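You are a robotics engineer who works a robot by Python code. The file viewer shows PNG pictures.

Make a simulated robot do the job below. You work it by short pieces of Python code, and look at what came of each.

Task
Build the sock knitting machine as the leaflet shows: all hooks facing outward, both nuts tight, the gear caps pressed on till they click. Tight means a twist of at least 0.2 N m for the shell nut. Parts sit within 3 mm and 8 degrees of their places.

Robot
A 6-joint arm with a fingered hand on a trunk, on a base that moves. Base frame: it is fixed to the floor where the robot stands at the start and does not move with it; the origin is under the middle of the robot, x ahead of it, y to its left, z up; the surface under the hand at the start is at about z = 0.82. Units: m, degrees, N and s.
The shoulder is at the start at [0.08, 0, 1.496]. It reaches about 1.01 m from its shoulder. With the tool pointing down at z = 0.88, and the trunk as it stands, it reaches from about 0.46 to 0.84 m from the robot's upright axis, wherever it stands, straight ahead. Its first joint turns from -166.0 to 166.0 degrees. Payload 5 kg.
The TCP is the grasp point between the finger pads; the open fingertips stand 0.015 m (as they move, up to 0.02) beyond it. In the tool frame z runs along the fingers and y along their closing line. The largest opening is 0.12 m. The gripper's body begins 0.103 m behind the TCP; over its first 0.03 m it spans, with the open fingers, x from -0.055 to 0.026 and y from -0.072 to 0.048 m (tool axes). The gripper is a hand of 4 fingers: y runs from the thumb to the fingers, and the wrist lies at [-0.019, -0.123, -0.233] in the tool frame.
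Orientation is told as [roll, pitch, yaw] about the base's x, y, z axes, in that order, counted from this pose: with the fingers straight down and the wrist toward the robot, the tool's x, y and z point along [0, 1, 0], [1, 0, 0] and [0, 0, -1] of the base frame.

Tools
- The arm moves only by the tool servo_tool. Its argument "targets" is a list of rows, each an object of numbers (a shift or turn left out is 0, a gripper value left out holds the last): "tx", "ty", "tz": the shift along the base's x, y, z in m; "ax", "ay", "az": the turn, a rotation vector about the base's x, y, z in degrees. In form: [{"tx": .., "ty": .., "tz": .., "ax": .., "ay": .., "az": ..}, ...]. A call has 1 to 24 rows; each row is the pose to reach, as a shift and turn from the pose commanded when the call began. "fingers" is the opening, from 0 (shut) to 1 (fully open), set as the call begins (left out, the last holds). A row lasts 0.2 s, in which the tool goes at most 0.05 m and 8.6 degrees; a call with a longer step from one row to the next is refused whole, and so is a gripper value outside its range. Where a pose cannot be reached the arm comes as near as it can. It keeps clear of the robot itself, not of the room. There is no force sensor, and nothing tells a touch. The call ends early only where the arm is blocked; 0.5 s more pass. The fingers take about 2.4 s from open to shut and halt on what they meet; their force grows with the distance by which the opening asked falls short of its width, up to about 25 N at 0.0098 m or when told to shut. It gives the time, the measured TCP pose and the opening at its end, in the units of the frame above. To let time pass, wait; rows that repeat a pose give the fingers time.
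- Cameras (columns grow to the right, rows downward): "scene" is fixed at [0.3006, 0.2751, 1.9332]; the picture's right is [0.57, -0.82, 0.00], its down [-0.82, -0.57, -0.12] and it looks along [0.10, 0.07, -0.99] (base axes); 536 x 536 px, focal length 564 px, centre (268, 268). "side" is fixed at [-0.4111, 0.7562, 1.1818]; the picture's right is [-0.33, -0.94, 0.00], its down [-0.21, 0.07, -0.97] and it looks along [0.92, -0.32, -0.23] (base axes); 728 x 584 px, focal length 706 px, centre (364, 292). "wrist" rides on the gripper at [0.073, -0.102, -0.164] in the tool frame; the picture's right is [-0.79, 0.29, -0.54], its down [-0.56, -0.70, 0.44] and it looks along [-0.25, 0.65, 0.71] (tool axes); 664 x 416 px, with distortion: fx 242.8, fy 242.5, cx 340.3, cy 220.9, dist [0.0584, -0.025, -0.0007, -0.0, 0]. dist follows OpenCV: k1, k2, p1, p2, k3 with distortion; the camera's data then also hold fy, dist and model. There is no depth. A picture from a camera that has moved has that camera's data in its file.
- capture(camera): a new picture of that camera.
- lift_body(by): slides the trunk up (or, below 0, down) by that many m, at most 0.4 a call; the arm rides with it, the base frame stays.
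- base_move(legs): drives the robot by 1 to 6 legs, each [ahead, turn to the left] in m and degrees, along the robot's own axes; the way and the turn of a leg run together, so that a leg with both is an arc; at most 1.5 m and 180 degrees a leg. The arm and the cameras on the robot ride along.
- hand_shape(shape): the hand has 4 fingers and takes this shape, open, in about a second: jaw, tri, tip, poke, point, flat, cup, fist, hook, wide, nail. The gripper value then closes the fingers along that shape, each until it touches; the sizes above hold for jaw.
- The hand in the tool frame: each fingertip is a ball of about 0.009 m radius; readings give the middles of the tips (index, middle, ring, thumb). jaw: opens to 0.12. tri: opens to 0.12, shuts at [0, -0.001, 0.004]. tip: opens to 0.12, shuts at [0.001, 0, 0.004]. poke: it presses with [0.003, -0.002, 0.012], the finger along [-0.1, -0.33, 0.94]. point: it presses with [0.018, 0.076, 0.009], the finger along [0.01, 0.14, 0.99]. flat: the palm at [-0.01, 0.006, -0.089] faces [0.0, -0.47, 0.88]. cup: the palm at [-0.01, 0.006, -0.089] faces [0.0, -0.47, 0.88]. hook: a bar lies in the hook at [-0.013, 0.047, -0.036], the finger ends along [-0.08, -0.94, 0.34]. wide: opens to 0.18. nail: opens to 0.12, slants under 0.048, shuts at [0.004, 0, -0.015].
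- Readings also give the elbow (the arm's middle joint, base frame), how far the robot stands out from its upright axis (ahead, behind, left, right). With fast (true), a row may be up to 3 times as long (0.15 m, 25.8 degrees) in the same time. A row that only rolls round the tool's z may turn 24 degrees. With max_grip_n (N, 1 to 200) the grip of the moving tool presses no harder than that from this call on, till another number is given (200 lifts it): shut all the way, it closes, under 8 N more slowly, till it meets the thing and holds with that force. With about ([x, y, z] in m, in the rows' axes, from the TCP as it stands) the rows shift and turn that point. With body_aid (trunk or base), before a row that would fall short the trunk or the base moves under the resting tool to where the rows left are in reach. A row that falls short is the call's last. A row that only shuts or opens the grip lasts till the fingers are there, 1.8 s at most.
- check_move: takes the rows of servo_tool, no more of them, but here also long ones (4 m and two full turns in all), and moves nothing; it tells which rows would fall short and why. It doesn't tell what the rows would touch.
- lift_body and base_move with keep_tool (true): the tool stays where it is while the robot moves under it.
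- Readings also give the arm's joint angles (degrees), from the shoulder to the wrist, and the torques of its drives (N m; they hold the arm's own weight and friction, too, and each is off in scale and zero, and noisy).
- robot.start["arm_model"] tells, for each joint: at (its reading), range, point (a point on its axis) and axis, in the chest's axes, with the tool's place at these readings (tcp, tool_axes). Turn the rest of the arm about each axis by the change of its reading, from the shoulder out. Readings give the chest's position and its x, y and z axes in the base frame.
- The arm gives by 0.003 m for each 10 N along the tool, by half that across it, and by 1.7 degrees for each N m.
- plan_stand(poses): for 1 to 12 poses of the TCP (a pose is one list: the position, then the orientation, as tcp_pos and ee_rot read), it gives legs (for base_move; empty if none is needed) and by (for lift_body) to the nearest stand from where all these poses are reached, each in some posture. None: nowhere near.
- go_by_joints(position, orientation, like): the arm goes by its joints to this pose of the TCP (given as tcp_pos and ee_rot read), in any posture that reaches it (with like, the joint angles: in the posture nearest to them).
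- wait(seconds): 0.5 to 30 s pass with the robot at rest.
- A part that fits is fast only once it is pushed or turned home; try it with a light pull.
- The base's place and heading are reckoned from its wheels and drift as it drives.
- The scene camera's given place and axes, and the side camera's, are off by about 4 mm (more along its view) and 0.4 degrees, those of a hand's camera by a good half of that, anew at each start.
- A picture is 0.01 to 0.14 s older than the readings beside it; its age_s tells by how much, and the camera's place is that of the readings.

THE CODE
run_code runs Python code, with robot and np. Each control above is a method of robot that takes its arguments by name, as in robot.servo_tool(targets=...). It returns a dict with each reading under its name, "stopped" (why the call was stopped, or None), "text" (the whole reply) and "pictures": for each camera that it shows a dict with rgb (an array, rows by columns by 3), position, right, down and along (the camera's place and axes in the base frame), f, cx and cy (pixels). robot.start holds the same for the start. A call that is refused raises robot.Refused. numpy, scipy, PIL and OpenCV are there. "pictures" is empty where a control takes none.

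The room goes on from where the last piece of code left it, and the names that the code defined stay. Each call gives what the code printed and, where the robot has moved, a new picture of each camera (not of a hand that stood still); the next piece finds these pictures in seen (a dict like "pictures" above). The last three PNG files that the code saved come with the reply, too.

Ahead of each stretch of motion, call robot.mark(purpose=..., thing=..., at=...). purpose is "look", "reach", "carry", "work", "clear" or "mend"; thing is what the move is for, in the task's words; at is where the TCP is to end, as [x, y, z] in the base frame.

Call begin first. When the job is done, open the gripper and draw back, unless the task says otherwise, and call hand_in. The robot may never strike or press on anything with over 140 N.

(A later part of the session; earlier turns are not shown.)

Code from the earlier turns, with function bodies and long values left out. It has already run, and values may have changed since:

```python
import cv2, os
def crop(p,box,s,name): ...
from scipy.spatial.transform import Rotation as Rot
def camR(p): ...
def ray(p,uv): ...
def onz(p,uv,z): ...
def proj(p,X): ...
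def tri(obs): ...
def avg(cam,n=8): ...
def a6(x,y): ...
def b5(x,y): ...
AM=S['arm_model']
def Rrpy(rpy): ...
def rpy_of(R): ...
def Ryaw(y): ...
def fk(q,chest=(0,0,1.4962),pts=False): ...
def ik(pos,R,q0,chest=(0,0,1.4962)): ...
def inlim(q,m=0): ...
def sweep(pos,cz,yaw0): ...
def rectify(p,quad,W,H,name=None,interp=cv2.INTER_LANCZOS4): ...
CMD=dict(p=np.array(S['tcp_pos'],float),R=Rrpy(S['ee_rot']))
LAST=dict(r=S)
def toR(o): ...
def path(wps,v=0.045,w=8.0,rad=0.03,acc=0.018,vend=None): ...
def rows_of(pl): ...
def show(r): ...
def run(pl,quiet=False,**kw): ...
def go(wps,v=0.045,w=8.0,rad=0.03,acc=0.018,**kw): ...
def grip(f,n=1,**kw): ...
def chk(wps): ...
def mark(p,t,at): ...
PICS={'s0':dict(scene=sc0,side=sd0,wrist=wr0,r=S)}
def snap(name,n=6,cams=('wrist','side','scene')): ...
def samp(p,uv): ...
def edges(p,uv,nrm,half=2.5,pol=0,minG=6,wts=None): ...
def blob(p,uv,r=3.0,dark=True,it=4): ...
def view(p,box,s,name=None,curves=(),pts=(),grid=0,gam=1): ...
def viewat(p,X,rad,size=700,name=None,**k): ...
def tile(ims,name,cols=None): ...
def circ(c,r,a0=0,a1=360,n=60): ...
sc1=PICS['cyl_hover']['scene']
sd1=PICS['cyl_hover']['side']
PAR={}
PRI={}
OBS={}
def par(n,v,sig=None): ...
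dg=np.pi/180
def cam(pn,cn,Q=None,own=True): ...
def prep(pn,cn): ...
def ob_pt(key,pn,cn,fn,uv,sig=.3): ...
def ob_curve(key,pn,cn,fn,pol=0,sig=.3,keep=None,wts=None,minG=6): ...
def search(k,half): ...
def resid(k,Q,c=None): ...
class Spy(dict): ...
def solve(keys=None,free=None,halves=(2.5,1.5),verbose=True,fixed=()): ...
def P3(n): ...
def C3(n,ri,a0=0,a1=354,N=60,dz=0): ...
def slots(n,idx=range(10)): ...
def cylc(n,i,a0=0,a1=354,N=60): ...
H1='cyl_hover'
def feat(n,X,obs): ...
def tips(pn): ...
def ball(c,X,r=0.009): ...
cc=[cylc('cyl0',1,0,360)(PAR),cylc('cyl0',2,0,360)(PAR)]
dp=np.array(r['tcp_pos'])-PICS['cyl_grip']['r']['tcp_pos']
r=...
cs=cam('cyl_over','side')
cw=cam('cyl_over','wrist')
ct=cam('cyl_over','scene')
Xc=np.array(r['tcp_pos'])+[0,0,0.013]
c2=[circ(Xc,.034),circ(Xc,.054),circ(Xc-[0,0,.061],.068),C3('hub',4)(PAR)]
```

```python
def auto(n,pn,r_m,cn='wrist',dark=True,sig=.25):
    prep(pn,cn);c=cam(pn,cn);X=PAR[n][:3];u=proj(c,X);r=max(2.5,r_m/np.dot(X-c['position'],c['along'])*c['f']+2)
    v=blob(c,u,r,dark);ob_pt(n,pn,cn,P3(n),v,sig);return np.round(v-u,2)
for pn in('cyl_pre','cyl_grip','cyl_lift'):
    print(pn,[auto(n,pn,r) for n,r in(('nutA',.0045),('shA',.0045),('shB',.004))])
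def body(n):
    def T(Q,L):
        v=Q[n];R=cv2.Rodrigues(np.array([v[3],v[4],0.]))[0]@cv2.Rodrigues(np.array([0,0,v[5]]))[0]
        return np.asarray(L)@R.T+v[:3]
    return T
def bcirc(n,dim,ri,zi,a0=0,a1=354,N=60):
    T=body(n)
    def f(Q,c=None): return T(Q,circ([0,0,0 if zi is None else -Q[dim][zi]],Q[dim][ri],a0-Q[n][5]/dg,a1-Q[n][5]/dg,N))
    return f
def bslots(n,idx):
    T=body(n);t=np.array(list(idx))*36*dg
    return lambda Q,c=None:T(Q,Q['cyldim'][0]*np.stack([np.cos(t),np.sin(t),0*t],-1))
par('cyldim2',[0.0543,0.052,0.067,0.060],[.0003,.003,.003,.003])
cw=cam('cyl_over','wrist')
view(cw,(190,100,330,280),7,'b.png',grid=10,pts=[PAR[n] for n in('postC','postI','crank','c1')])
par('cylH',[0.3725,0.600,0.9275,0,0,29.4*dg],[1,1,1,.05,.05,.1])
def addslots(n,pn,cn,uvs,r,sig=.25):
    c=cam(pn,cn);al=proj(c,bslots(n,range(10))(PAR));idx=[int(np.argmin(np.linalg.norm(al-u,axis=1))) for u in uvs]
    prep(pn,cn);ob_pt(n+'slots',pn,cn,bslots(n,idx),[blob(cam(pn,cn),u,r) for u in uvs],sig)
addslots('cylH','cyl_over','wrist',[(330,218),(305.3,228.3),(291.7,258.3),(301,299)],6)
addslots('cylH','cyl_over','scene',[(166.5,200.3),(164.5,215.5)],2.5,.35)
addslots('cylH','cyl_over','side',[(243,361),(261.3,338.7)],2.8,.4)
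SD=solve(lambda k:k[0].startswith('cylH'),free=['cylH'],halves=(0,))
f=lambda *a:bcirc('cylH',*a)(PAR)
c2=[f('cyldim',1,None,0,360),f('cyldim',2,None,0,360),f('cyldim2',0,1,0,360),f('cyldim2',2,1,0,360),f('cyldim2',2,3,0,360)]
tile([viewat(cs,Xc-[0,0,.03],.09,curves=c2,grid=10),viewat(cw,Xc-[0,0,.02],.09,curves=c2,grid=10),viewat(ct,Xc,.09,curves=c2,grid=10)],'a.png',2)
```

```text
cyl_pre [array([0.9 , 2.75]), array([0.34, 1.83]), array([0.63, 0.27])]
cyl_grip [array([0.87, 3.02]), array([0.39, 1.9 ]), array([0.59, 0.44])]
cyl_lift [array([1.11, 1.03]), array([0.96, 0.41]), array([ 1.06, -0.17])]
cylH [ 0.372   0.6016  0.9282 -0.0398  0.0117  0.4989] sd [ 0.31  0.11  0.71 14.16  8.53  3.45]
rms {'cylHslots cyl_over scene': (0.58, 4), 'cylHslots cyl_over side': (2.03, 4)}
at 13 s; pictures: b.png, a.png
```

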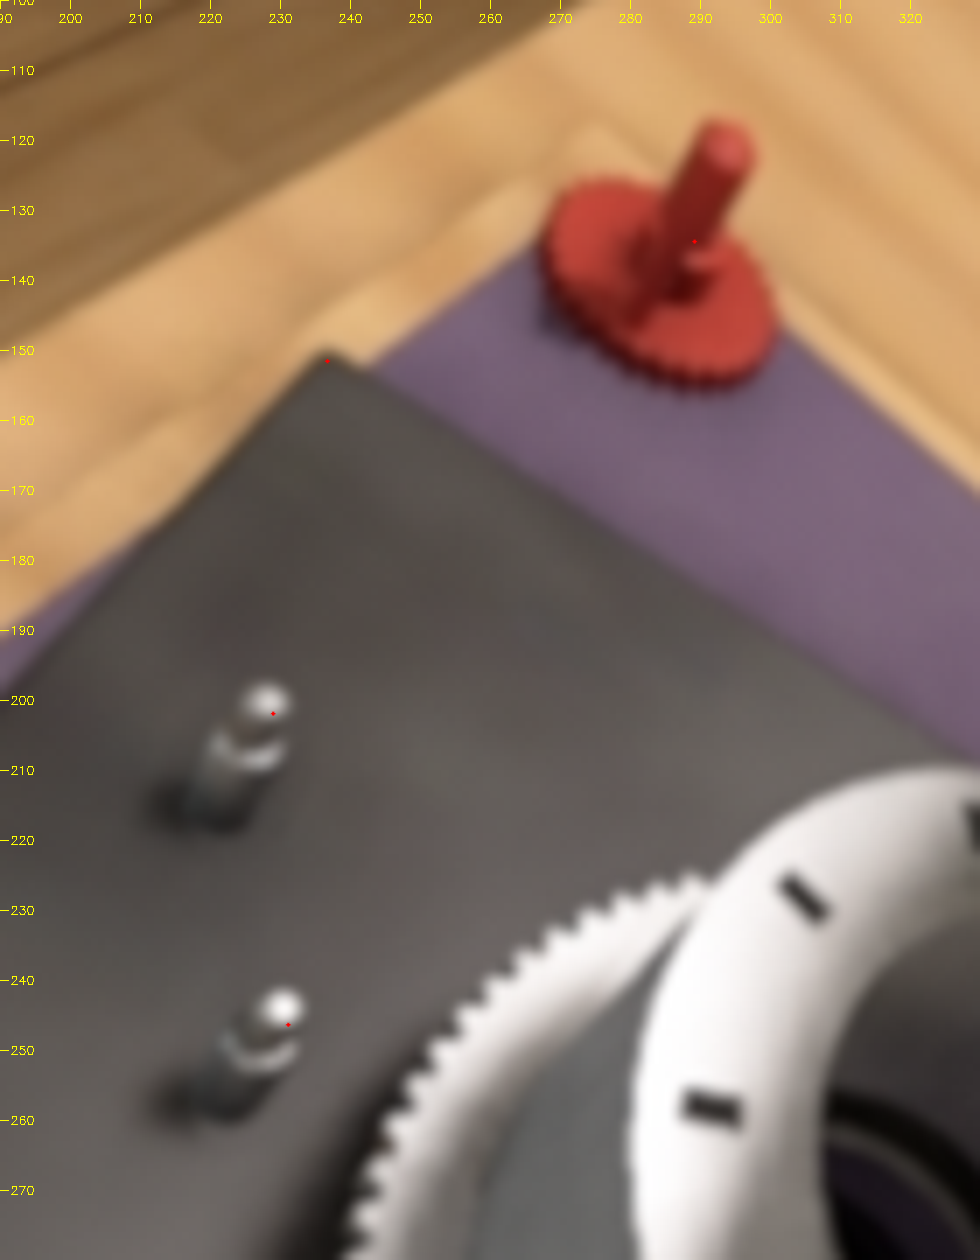

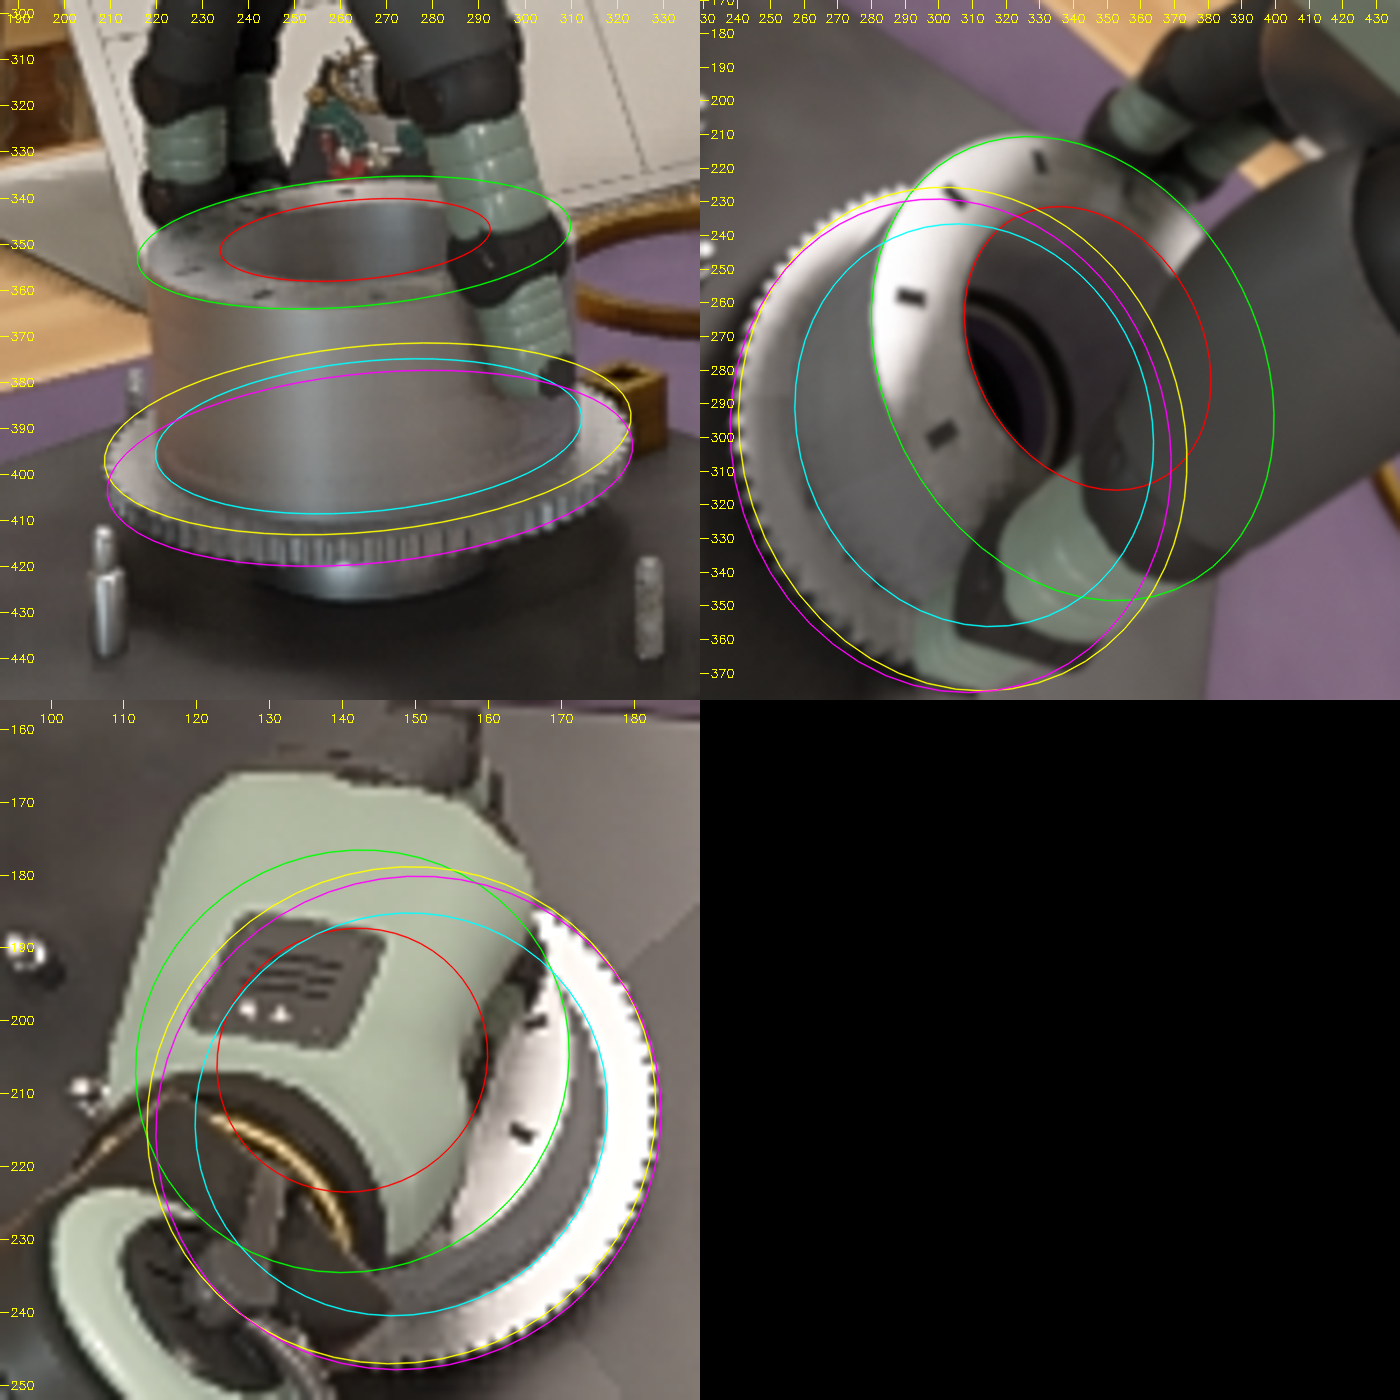

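```python
def sil(axfn,side,N=12):
    """axfn(Q)->(A,B,r): outline of a round shaft"""
    def f(Q,c):
        A,B,r=axfn(Q);a=(B-A)/np.linalg.norm(B-A);v=np.array(c['position'])-A;v=v-a*(v@a);D=np.linalg.norm(v);v/=D;s=np.cross(v,a)
        if s@c['right']<0:s=-s
        o=r*(r/D*v+side*np.sqrt(1-(r/D)**2)*s)
        return A+o+np.linspace(0,1,N)[:,None]*(B-A)
    return f
def prep(pn,cn):
    samp(PICS[pn][cn],np.zeros((1,2)))
    if cn=='wrist' and 'w_'+pn not in PAR: par('w_'+pn,np.zeros(6),[.0008]*3+[.1*dg]*3)
for n in PRI:
    if n[:2]=='w_': PRI[n][1][:]=[.0008]*3+[.1*dg]*3
O='cyl_over';T=body('cylH')
ob_pt('cylHslots',O,'side',OBS[('cylHslots',O,'side')]['fn'],[(243,361),(261.3,338.7)],.5)
ob_curve('cylHsl',O,'side',sil(lambda Q:(T(Q,[0,0,-.006]),T(Q,[0,0,-.03]),Q['cyldim'][2]),-1))
ob_curve('cylHsr',O,'side',sil(lambda Q:(T(Q,[0,0,-.004]),T(Q,[0,0,-.028]),Q['cyldim'][2]),1))
ob_curve('cylHo',O,'side',bcirc('cylH','cyldim',2,None,110,170,15));ob_curve('cylHo2',O,'side',bcirc('cylH','cyldim',2,None,-25,10,10))
ob_curve('cylHi',O,'side',bcirc('cylH','cyldim',1,None,-10,120,20))
ob_curve('cylHo',O,'wrist',bcirc('cylH','cyldim',2,None,40,75,10));ob_curve('cylHo2',O,'wrist',bcirc('cylH','cyldim',2,None,100,155,15))
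ob_curve('cylHi',O,'wrist',bcirc('cylH','cyldim',1,None,50,150,20))
ob_curve('cylHo',O,'scene',bcirc('cylH','cyldim',2,None,-110,-40,15));ob_curve('cylHj',O,'scene',bcirc('cylH','cyldim2',0,1,-130,-30,20))
ob_curve('cylHj',O,'wrist',bcirc('cylH','cyldim2',0,1,75,100,10))
j0=lambda a0,a1:(lambda Q,c=None:circ(Q['cyl0'][:3]-[0,0,Q['cyldim2'][1]],Q['cyldim2'][0],a0,a1,25))
ob_curve('cyl_j',H1,'wrist',j0(55,160));ob_curve('cyl_j','s0','scene',j0(100,170))
ob_pt('postC',O,'wrist',P3('postC'),(228.2,200.2),.5);ob_pt('postI',O,'wrist',P3('postI'),(230.4,243.8),.5);ob_pt('c1',O,'wrist',P3('c1'),(236.6,150.3),.6)
SD=solve(halves=(2,1.5,1.2),verbose=0)
for n in PAR:
    if n[:2] in('c_','w_'):print(n,PAR[n][:3]*1e3,PAR[n][3:]/dg)
for n in('cyl0','cyldim','cyldim2','hub','cylH'):print(n,PAR[n],SD[n])
print({k:round(float(np.sqrt(np.mean(resid(k,PAR)**2))),2) for k in OBS if k[1]==O})
print('bottom',T(PAR,[0,0,-PAR['cyldim2'][3]]),'hub',PAR['hub'][:3],PAR['cylH'][3:]/dg)
cs=cam(O,'side');cw=cam(O,'wrist');ct=cam(O,'scene')
c2=[f('cyldim',1,None,0,360),f('cyldim',2,None,0,360),f('cyldim2',0,1,0,360),f('cyldim2',2,1,0,360),f('cyldim2',2,3,0,360)]
tile([viewat(c,Xc-[0,0,.02],.09,curves=c2,pts=[o['uv'][o['ok']] for k,o in OBS.items() if k[1]==O and k[2]==cn and o.get('curve')]) for c,cn in((cs,'side'),(cw,'wrist'),(ct,'scene'))],'a.png',2)
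```

```text
c_scene [1.9681 0.1729 0.7339] [ 0.3871 -0.0673  0.1887]
c_side [ 0.4335  1.9739 -0.2831] [-0.0817  0.1244 -0.1008]
c_wrist [-0.6949 -0.9409 -1.624 ] [-0.0194 -0.0741 -0.1044]
w_cyl_hover [ 0.5663  0.5288 -0.3546] [ 0.0116  0.0182 -0.0656]
w_s0 [-0.2307 -0.5316  0.1057] [ 0.0196 -0.0445  0.0473]
w_cyl_pre [-0.0609 -0.3478  0.0881] [-0.0137  0.0125  0.0392]
w_cyl_grip [-0.0984 -0.4269  0.0916] [-0.0004  0.0202  0.034 ]
w_cyl_lift [-0.2885  0.3569  0.1934] [ 0.0025 -0.0352 -0.0464]
w_cyl_over [ 0.0204  0.296  -0.2395] [-0.0227  0.0171 -0.0252]
cyl0 [0.5509 0.1227 0.8926 0.0831] [0.0016 0.0015 0.0025 0.0032]
cyldim [0.0459 0.034  0.0541] [0.0002 0.0001 0.0002]
cyldim2 [0.0542 0.0507 0.067  0.06  ] [0.0002 0.0008 0.003  0.003 ]
hub [0.37   0.6014 0.859  0.0283 0.032 ] [0.0016 0.0016 0.0026 0.0001 0.0001]
cylH [ 0.3705  0.6022  0.9272 -0.0101  0.0095  0.5128] [0.0016 0.0016 0.0024 0.0034 0.0032 0.0041]
{('cylHslots', 'cyl_over', 'wrist'): 0.36, ('cylHslots', 'cyl_over', 'scene'): 0.76, ('cylHslots', 'cyl_over', 'side'): 0.15, ('cylHsl', 'cyl_over', 'side'): 0.49, ('cylHsr', 'cyl_over', 'side'): 0.28, ('cylHo', 'cyl_over', 'side'): 0.14, ('cylHo2', 'cyl_over', 'side'): 0.17, ('cylHi', 'cyl_over', 'side'): 0.38, ('cylHo', 'cyl_over', 'wrist'): 0.13, ('cylHo2', 'cyl_over', 'wrist'): 0.32, ('cylHi', 'cyl_over', 'wrist'): 0.25, ('cylHo', 'cyl_over', 'scene'): 0.11, ('cylHj', 'cyl_over', 'scene'): 0.2, ('cylHj', 'cyl_over', 'wrist'): 0.28, ('postC', 'cyl_over', 'wrist'): 0.15, ('postI', 'cyl_over', 'wrist'): 0.12, ('c1', 'cyl_over', 'wrist'): 0.19}
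bottom [0.3699 0.6016 0.8672] hub [0.37   0.6014 0.859 ] [-0.5783  0.5465 29.3825]
at 13 s; pictures: a.png
```

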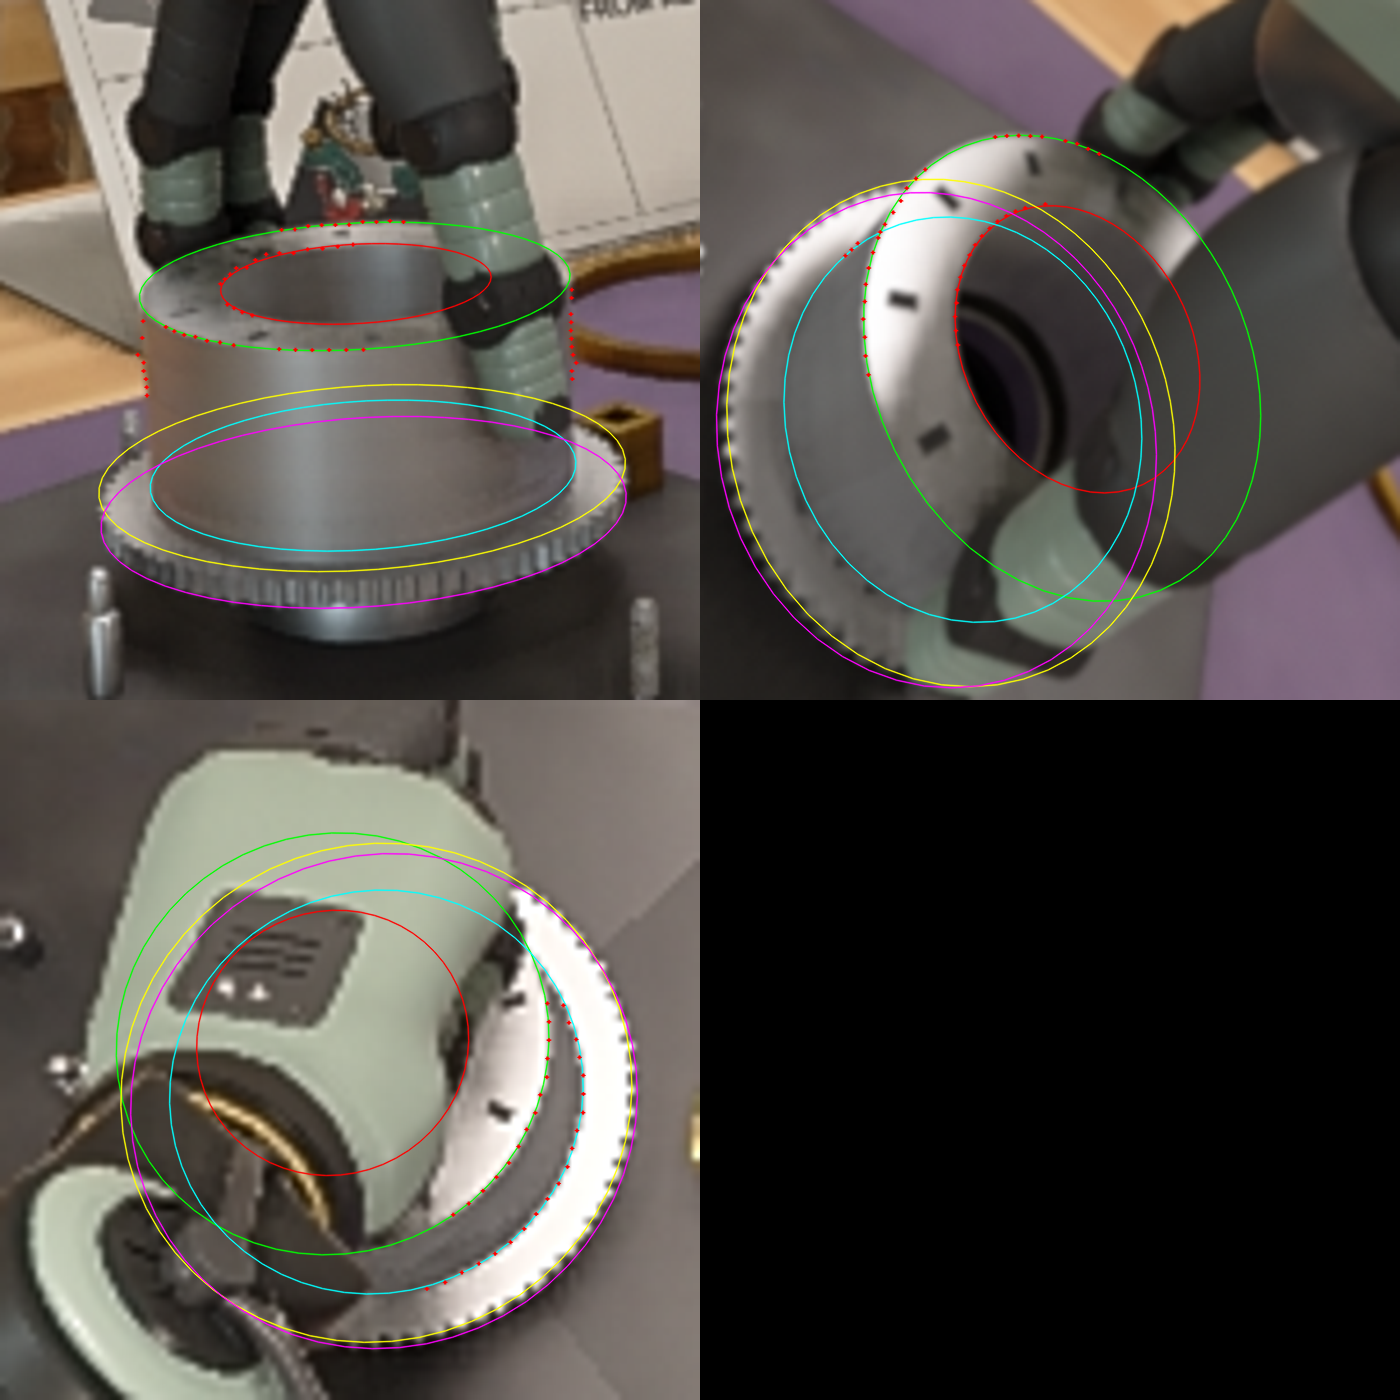

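```python
Rn=Rot.from_rotvec([0.5,-0.5,0],degrees=True).as_matrix()@CMD['R']
p=CMD['p']+[-0.0003,-0.0006,0]
r=go([(p-[0,0,.005],Rn,0.004),(p-[0,0,.025],Rn,0.004)]);print(r['fingertips'])
d=snap('cyl_down')
cs=cam('cyl_down','side');cw=cam('cyl_down','wrist');ct=cam('cyl_down','scene')
Xc=np.r_[PAR['hub'][:2],0.9035]
c2=[circ(Xc,.034),circ(Xc,.054),circ(Xc-[0,0,.06],.067)]
tile([viewat(cs,Xc-[0,0,.03],.09,curves=c2,grid=10),viewat(cw,Xc-[0,0,.02],.09,curves=c2,grid=10)],'a.png',2)
```

```text
t 14.4 tcp [0.3713, 0.6014, 0.8932] [0.1, -0.7, 25.6] err mm [-0.4  0.   2.2] deg [-0.11 -0.09 -0.1 ] w 0.1015 stop None
   q [-70.6, 27.0, 0.0, 65.1, -28.2, -66.2, 50.6] tq [-1.35, 26.88, 0.96, 13.13, -1.21, 1.31, 0.36] chest [0.0009, 0.0013, 1.4955]
[[0.0109, 0.0548, 0.005], [-0.0114, 0.0561, 0.0051], [-0.0335, -0.0051, -0.0774], [0.0004, -0.0668, 0.0031]]
at 14 s; pictures: scene, wrist, side, a.png
```

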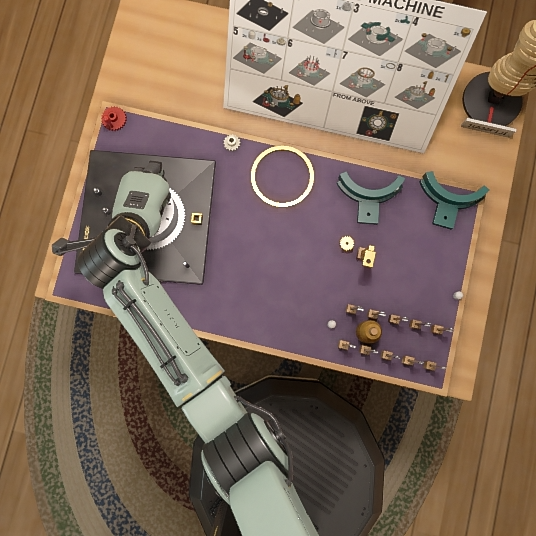

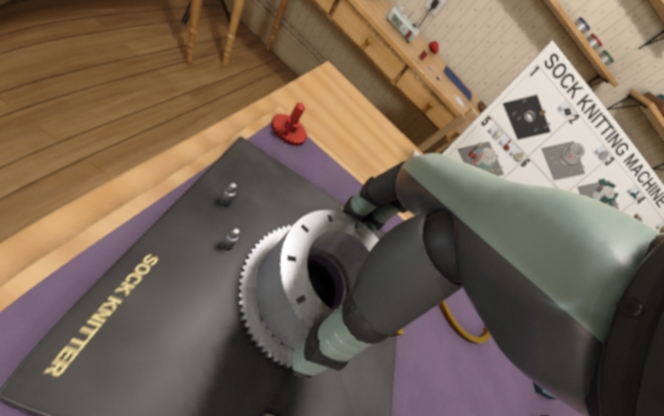

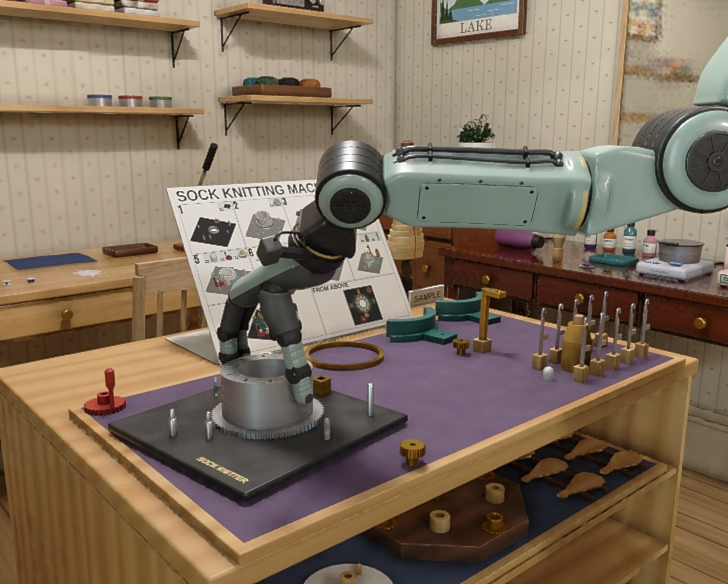

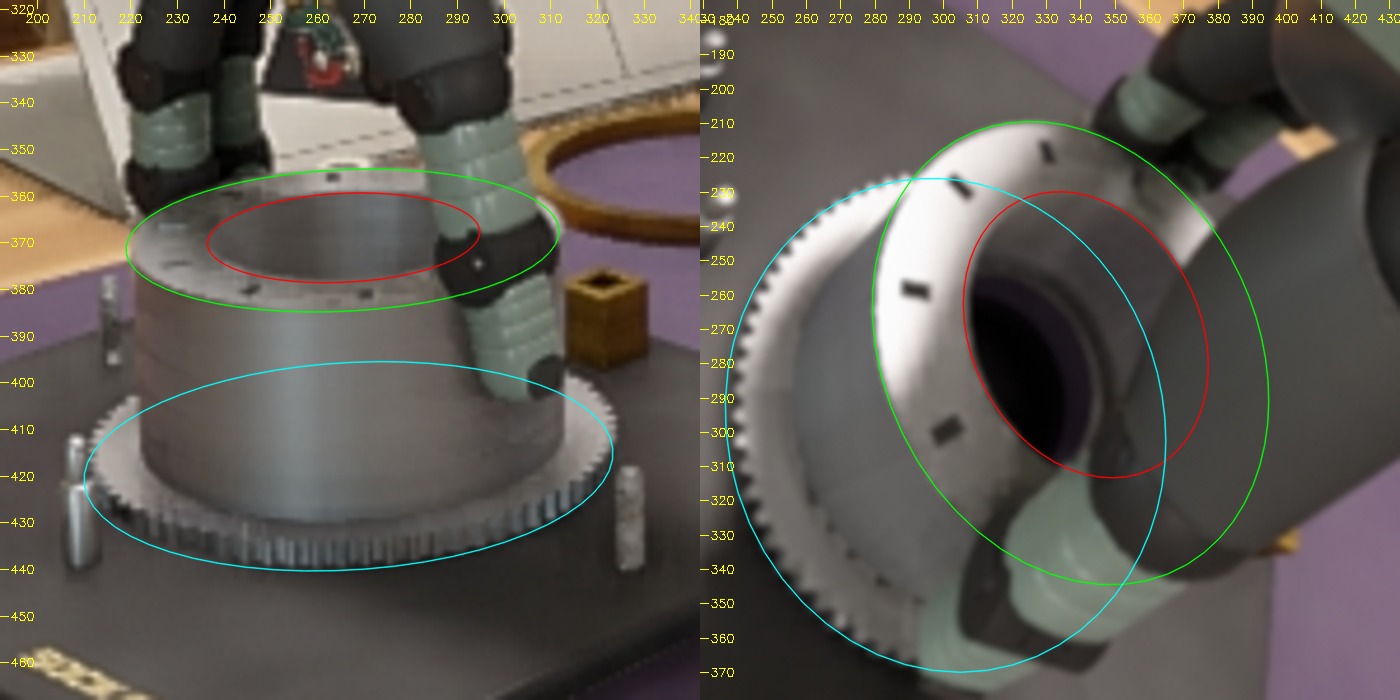

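```python
mark('clear','cylinder',(0.372,0.601,1.0))
r=grip(1.0)
r=go([(CMD['p']+[0,0,0.05],None,0.025),((0.372,0.601,1.0),25.7)])
d=snap('cyl_done')
sc=cam('cyl_done','scene')
n_=np.array([np.cos(21.4*dg),np.sin(21.4*dg),0]);t_=np.array([-n_[1],n_[0],0])
for uv in[(36,296),(471,399)]:
    X=onz(sc,uv,0.825);print(X,X@n_,X@t_)
view(sc1,(170,350,410,536),6,'a.png',curves=[circ([0,0,z],.338) for z in(0.05,0.25)]+[circ([0,0,.25],.296)],grid=20)
view(sd1,(380,340,728,584),4,'b.png',curves=[circ([0,0,z],.338) for z in(0.05,0.25)])
```

```text
t 20.4 tcp [0.3723, 0.6014, 0.891] [0.1, -0.6, 25.6] err mm [0.6 0.  0. ] deg [-0.15  0.   -0.1 ] w 0.1126 stop None
   q [-70.5, 27.2, 0.0, 64.5, -28.1, -65.9, 50.7] tq [-0.18, 22.6, 0.99, 11.23, -1.04, 0.84, 0.18] chest [0.0004, 0.0011, 1.4955]
t 22.5 tcp [0.3721, 0.6011, 1.0] [0.1, 0.1, 25.6] err mm [0.1 0.1 0. ] deg [ 0.05  0.13 -0.1 ] w 0.1116 stop None
   q [-70.3, 28.9, 0.0, 80.5, -25.2, -81.9, 42.2] tq [-0.62, 23.68, 1.09, 10.59, -0.86, 0.89, 0.16] chest [0.0006, 0.0012, 1.4955]
[0.1134 0.6999 0.825 ] 0.3609634697677324 0.6102375293331811
[ 0.4298 -0.1093  0.825 ] 0.3603234421344594 -0.2586269092755257
at 31 s; pictures: scene, wrist, side, a.png, b.png
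```

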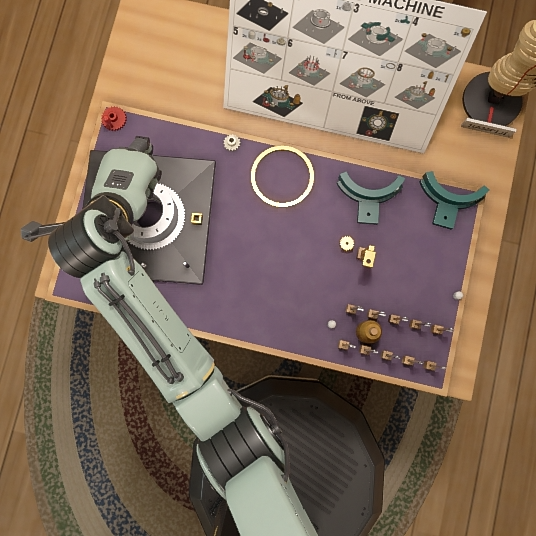

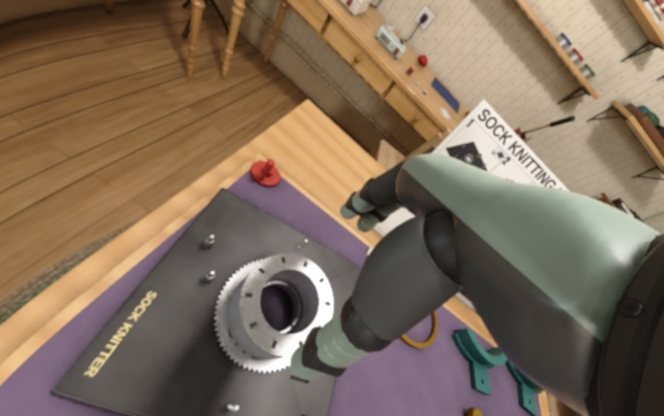

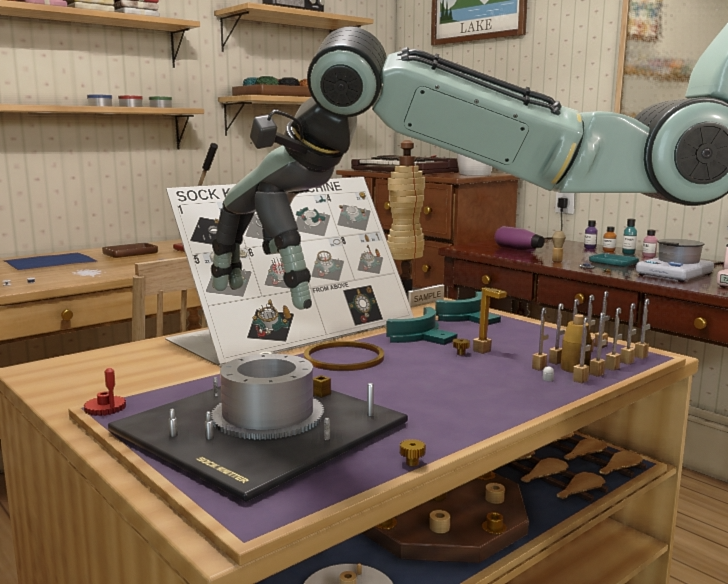

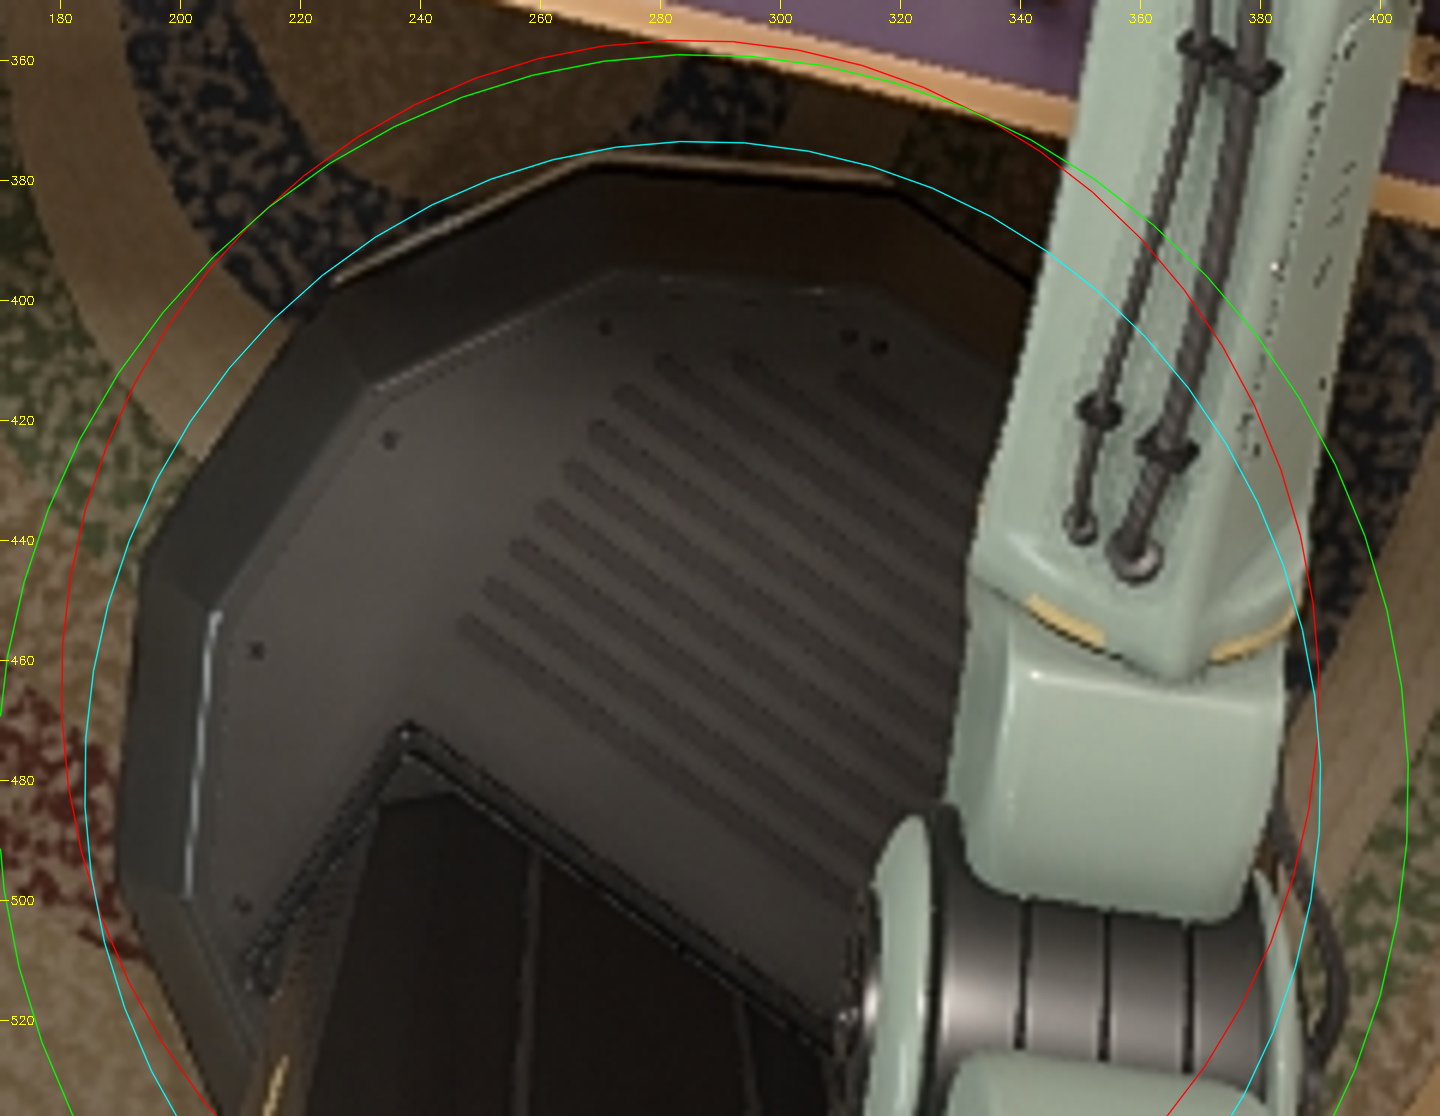

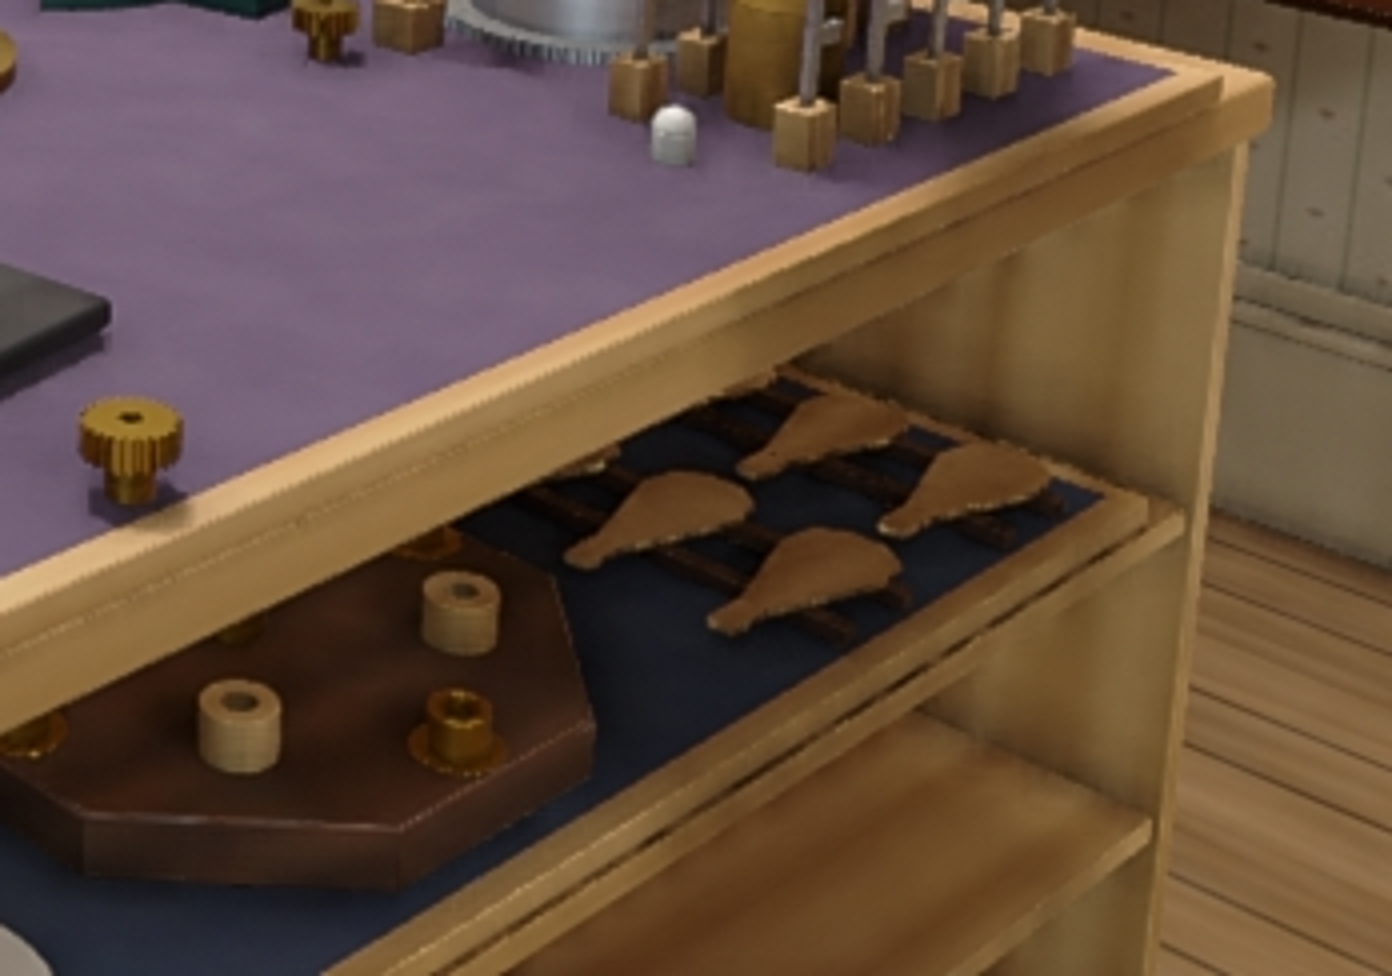

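```python
print(LAST['r']['text'])
d2=snap('cyl_done2');print(d['wrist']['sd'],d2['wrist']['sd'])
ims=[]
for cn in('wrist','side'):
    df=np.abs(d2[cn]['f32']-d[cn]['f32']).mean(2);print(cn,df.max());ims.append(np.clip(df*8,0,255).astype(np.uint8)[...,None].repeat(3,2))
tile(ims,'a.png')
cs=cam('cyl_done','side');cw=cam('cyl_done','wrist')
tile([viewat(cs,np.array(LAST['r']['tcp_pos'])+[0,0,.03],.09,curves=[ball(cs,t) for t in tips('cyl_done')]),viewat(cw,[.37,.6,.92],.13,curves=[ball(cw,t) for t in tips('cyl_done')])],'b.png')
```

```text
time_s: 22.5
tcp_pos: [0.3721, 0.6011, 1.0]
ee_rot: [0.1, 0.1, 25.6]
grip_width: 0.1116
shape: tri
fingertips: [[0.0104, 0.0689, 0.0041], [-0.0123, 0.0684, 0.0036], [-0.0329, -0.0088, -0.0659], [0.0003, -0.0693, 0.0022]]
joint angles: [-70.3, 28.9, 0.0, 80.5, -25.2, -81.9, 42.2]
joint torques: [-0.62, 23.68, 1.09, 10.59, -0.86, 0.89, 0.16]
elbow: [0.1578, 0.2172, 1.1577]
joints allow a turn about the tool's z of: [70.0, -130.0]
trunk travel left (down, up): [-0.775, 0.065]
robot x, y, heading: [0.0029, -0.0032, 0.1]
stands out: [0.466, 0.296, 0.656, 0.338]
chest position: [0.0006, 0.0012, 1.4955]
chest axes: [[1.0, 0.0, -0.0001], [0.0, 1.0, -0.0002], [0.0001, 0.0002, 1.0]]
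5.8307824 3.819352
wrist 8.833332
side 19.5
at 39 s; pictures: a.png, b.png
```

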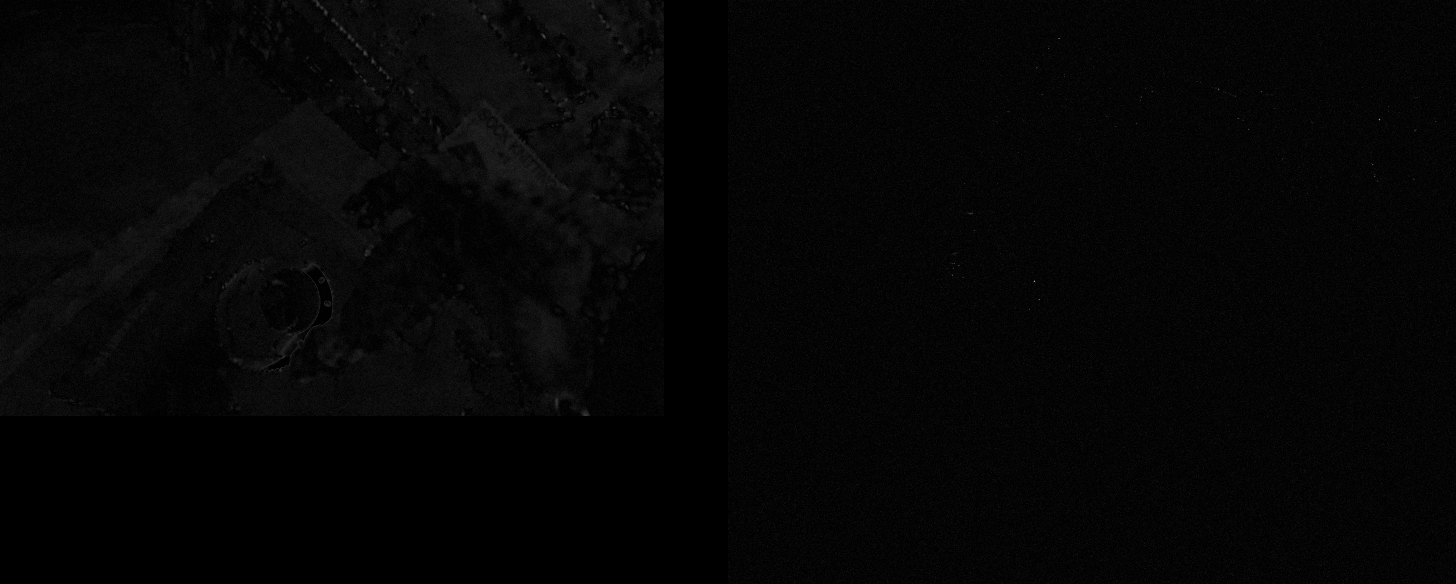

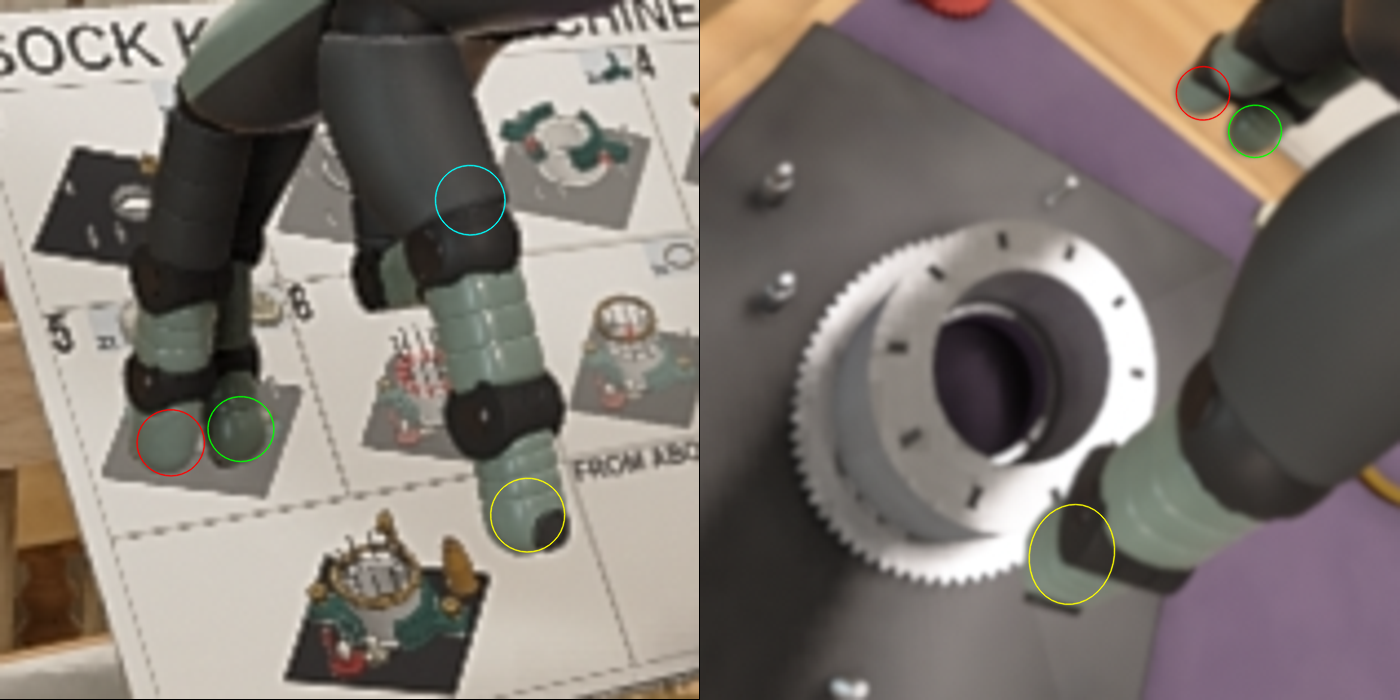

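```python
def fkb(q,B,pts=False):
    Rz=Rot.from_euler('z',B[2],degrees=True).as_matrix();o=np.array([B[0],B[1],B[3]])
    p,R,PP=fk(q,(0,0,0),True)
    return (Rz@p+o,Rz@R,[Rz@x+o for x in PP]) if pts else (Rz@p+o,Rz@R)
A7=np.array(AM['axis'][6]);W0=np.array(AM['point'][5]);TA=np.array(AM['tool_axes']).T
WT=TA.T@(W0-np.array(AM['tcp']));FT=TA.T@A7
EL=np.array(AM['point'][3]);SH=np.array(AM['point'][1]);L1=np.linalg.norm(EL-SH);L2=np.linalg.norm(W0-EL)
def quick(pos,R,B):
    """closed form: wrist distance, wrist bend, elbow height, roll"""
    R=toR(R);sh=np.array([B[0]+.08*np.cos(B[2]*dg),B[1]+.08*np.sin(B[2]*dg),B[3]]);w=np.array(pos)+R@WT;v=w-sh;d=np.linalg.norm(v);rho=np.hypot(*v[:2])
    if d>L1+L2: return round(d,3),None,None,None
    el=np.arctan2(v[2],rho)+np.arccos((d*d+L2*L2-L1*L1)/(2*d*L2));h=np.r_[v[:2]/rho,0];fa=h*np.cos(el)+np.array([0,0,np.sin(el)]);fl=R@FT
    ax=np.cross(fa,fl);ax/=np.linalg.norm(ax);j7=np.degrees(np.arctan2(np.cross(ax,R[:,0])@fl,ax@R[:,0]))
    return round(d,3),round(np.degrees(np.arccos(fa@fl))),round((w-fa*L2)[2],2),round(j7)
print(L1+L2,quick(LAST['r']['tcp_pos'],25.6,(0,0,0,1.4955)))
hub=PAR['hub'][:2]
K1=[('shA',(.617,.251,.846),-59),('shB',(.697,.122,.846),-69),('stN',(.285,.552,.857),-60.5),('stF',(.456,.649,.857),119.5),('nutF-',(.456,.649,.875),-50),('nutF+',(.456,.649,.875),135),('nutN-',(.285,.552,.875),-70),('nutN+',(.285,.552,.875),170),('nutB',(.222,.476,.85),60),('crank',(.491,.785,.85),50),('capB',(.577,.016,.845),0)]
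K2=[('n1',(.443,.177,.905),21.4),('n6',(.378,.151,.905),21.4),('n6f',(.378,.151,.905),-158.6),('n10f',(.44,-.005,.905),-158.6),('n5f',(.504,.02,.905),-158.6),('n5',(.504,.02,.905),21.4)]
for k in range(-4,6):
    ph=29.4+36*k-108;K2.append(('s%d'%round(ph+90),(hub[0]+.046*np.cos(ph*dg),hub[1]+.046*np.sin(ph*dg),.935),ph+90))
for s,h in((.22,10),(.28,10),(.34,10)):
    print('s',s,'h',h)
    for cz,K in((1.42,K1),(1.496,K2),(1.555,K2)):
        B=(s*t_[0],s*t_[1],h,cz);print(cz,' '.join('%s%s'%(n,tuple(None if x is None else float(x) for x in quick(p,y,B))) for n,p,y in K).replace('.0,',',').replace('.0)',')').replace(', ',','))
```

```text
0.7510368911849887 (np.float64(0.622), 76, np.float64(1.16), 45)
s 0.22 h 10
1.42 shA(0.65,81,1.07,75) shB(0.722,70,1.14,80) stN(0.581,118,1.04,113) stF(0.711,83,1.13,-92) nutF-(0.701,96,1.13,104) nutF+(0.732,88,1.17,-107) nutN-(0.587,124,1.04,120) nutN+(0.613,121,1.06,-120) nutB(0.407,65,1.03,-24) crank(0.713,45,1.13,-4) capB(0.611,62,1.05,-30)
1.496 n1(0.503,70,1.09,-41) n6(0.468,73,1.09,-49) n6f(0.604,128,1.11,152) n10f(0.675,115,1.16,137) n5f(0.723,108,1.21,145) n5(0.596,74,1.11,-58) s-133(0.735,113,1.25,-175) s-97(0.688,121,1.18,150) s-61(0.618,114,1.13,112) s-25(0.549,95,1.1,77) s11(0.514,73,1.09,38) s47(0.531,66,1.1,-12) s83(0.592,76,1.12,-54) s119(0.664,89,1.16,-87) s155(0.722,98,1.22,-118) s191(0.748,101,1.29,-148)
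1.555 n1(0.546,61,1.15,-46) n6(0.515,64,1.15,-54) n6f(0.641,118,1.17,155) n10f(0.708,105,1.22,142) n5f(0.754,None,None,None) n5(0.633,65,1.17,-64) s-133(0.763,None,None,None) s-97(0.718,110,1.25,154) s-61(0.651,105,1.19,118) s-25(0.586,87,1.16,83) s11(0.553,64,1.15,42) s47(0.57,56,1.15,-13) s83(0.626,68,1.17,-59) s119(0.695,81,1.22,-93) s155(0.75,82,1.33,-129) s191(0.775,None,None,None)
s 0.28 h 10
1.42 shA(0.66,76,1.08,70) shB(0.743,61,1.18,81) stN(0.55,116,1.02,107) stF(0.704,87,1.12,-96) nutF-(0.674,97,1.1,97) nutF+(0.724,93,1.16,-109) nutN-(0.555,122,1.03,113) nutN+(0.6,125,1.05,-126) nutB(0.401,70,1.03,-39) crank(0.692,49,1.11,-11) capB(0.65,60,1.07,-36)
1.496 n1(0.532,72,1.09,-48) n6(0.499,77,1.09,-55) n6f(0.625,124,1.12,145) n10f(0.708,108,1.19,136) n5f(0.754,None,None,None) n5(0.637,73,1.13,-63) s-133(0.71,120,1.21,180) s-97(0.658,123,1.16,143) s-61(0.588,113,1.12,106) s-25(0.523,92,1.09,71) s11(0.496,71,1.09,29) s47(0.522,68,1.09,-20) s83(0.586,80,1.11,-60) s119(0.657,93,1.16,-91) s155(0.709,104,1.21,-121) s191(0.729,111,1.24,-150)
1.555 n1(0.573,63,1.15,-53) n6(0.543,68,1.15,-60) n6f(0.661,115,1.18,149) n10f(0.739,95,1.27,142) n5f(0.783,None,None,None) n5(0.672,64,1.19,-69) s-133(0.739,107,1.29,180) s-97(0.689,113,1.22,147) s-61(0.622,105,1.17,112) s-25(0.562,84,1.15,77) s11(0.537,61,1.15,33) s47(0.561,58,1.15,-23) s83(0.621,72,1.17,-65) s119(0.688,85,1.22,-98) s155(0.739,92,1.29,-128) s191(0.757,None,None,None)
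s 0.34 h 10
1.42 shA(0.675,71,1.09,67) shB(0.767,None,None,None) stN(0.524,113,1.02,100) stF(0.702,91,1.12,-100) nutF-(0.651,96,1.08,91) nutF+(0.721,97,1.15,-113) nutN-(0.529,120,1.02,106) nutN+(0.593,128,1.05,-133) nutB(0.405,77,1.03,-54) crank(0.676,53,1.09,-17) capB(0.691,56,1.1,-42)
1.496 n1(0.566,73,1.1,-54) n6(0.535,79,1.09,-60) n6f(0.651,120,1.14,140) n10f(0.744,97,1.26,137) n5f(0.788,None,None,None) n5(0.68,70,1.16,-69) s-133(0.689,124,1.18,173) s-97(0.633,124,1.14,136) s-61(0.562,110,1.11,100) s-25(0.503,88,1.09,65) s11(0.485,69,1.09,20) s47(0.52,70,1.09,-29) s83(0.587,83,1.12,-66) s119(0.655,97,1.15,-96) s155(0.702,108,1.2,-125) s191(0.714,116,1.21,-154)
1.555 n1(0.605,65,1.16,-59) n6(0.577,70,1.15,-65) n6f(0.685,110,1.2,144) n10f(0.774,None,None,None) n5f(0.816,None,None,None) n5(0.713,61,1.23,-77) s-133(0.719,113,1.25,174) s-97(0.666,115,1.2,140) s-61(0.598,103,1.16,106) s-25(0.543,80,1.15,70) s11(0.527,59,1.15,23) s47(0.559,61,1.15,-32) s83(0.622,75,1.17,-71) s119(0.687,89,1.22,-102) s155(0.731,97,1.27,-131) s191(0.743,102,1.3,-158)
at 39 s; pictures: none, as the robot has not moved
```

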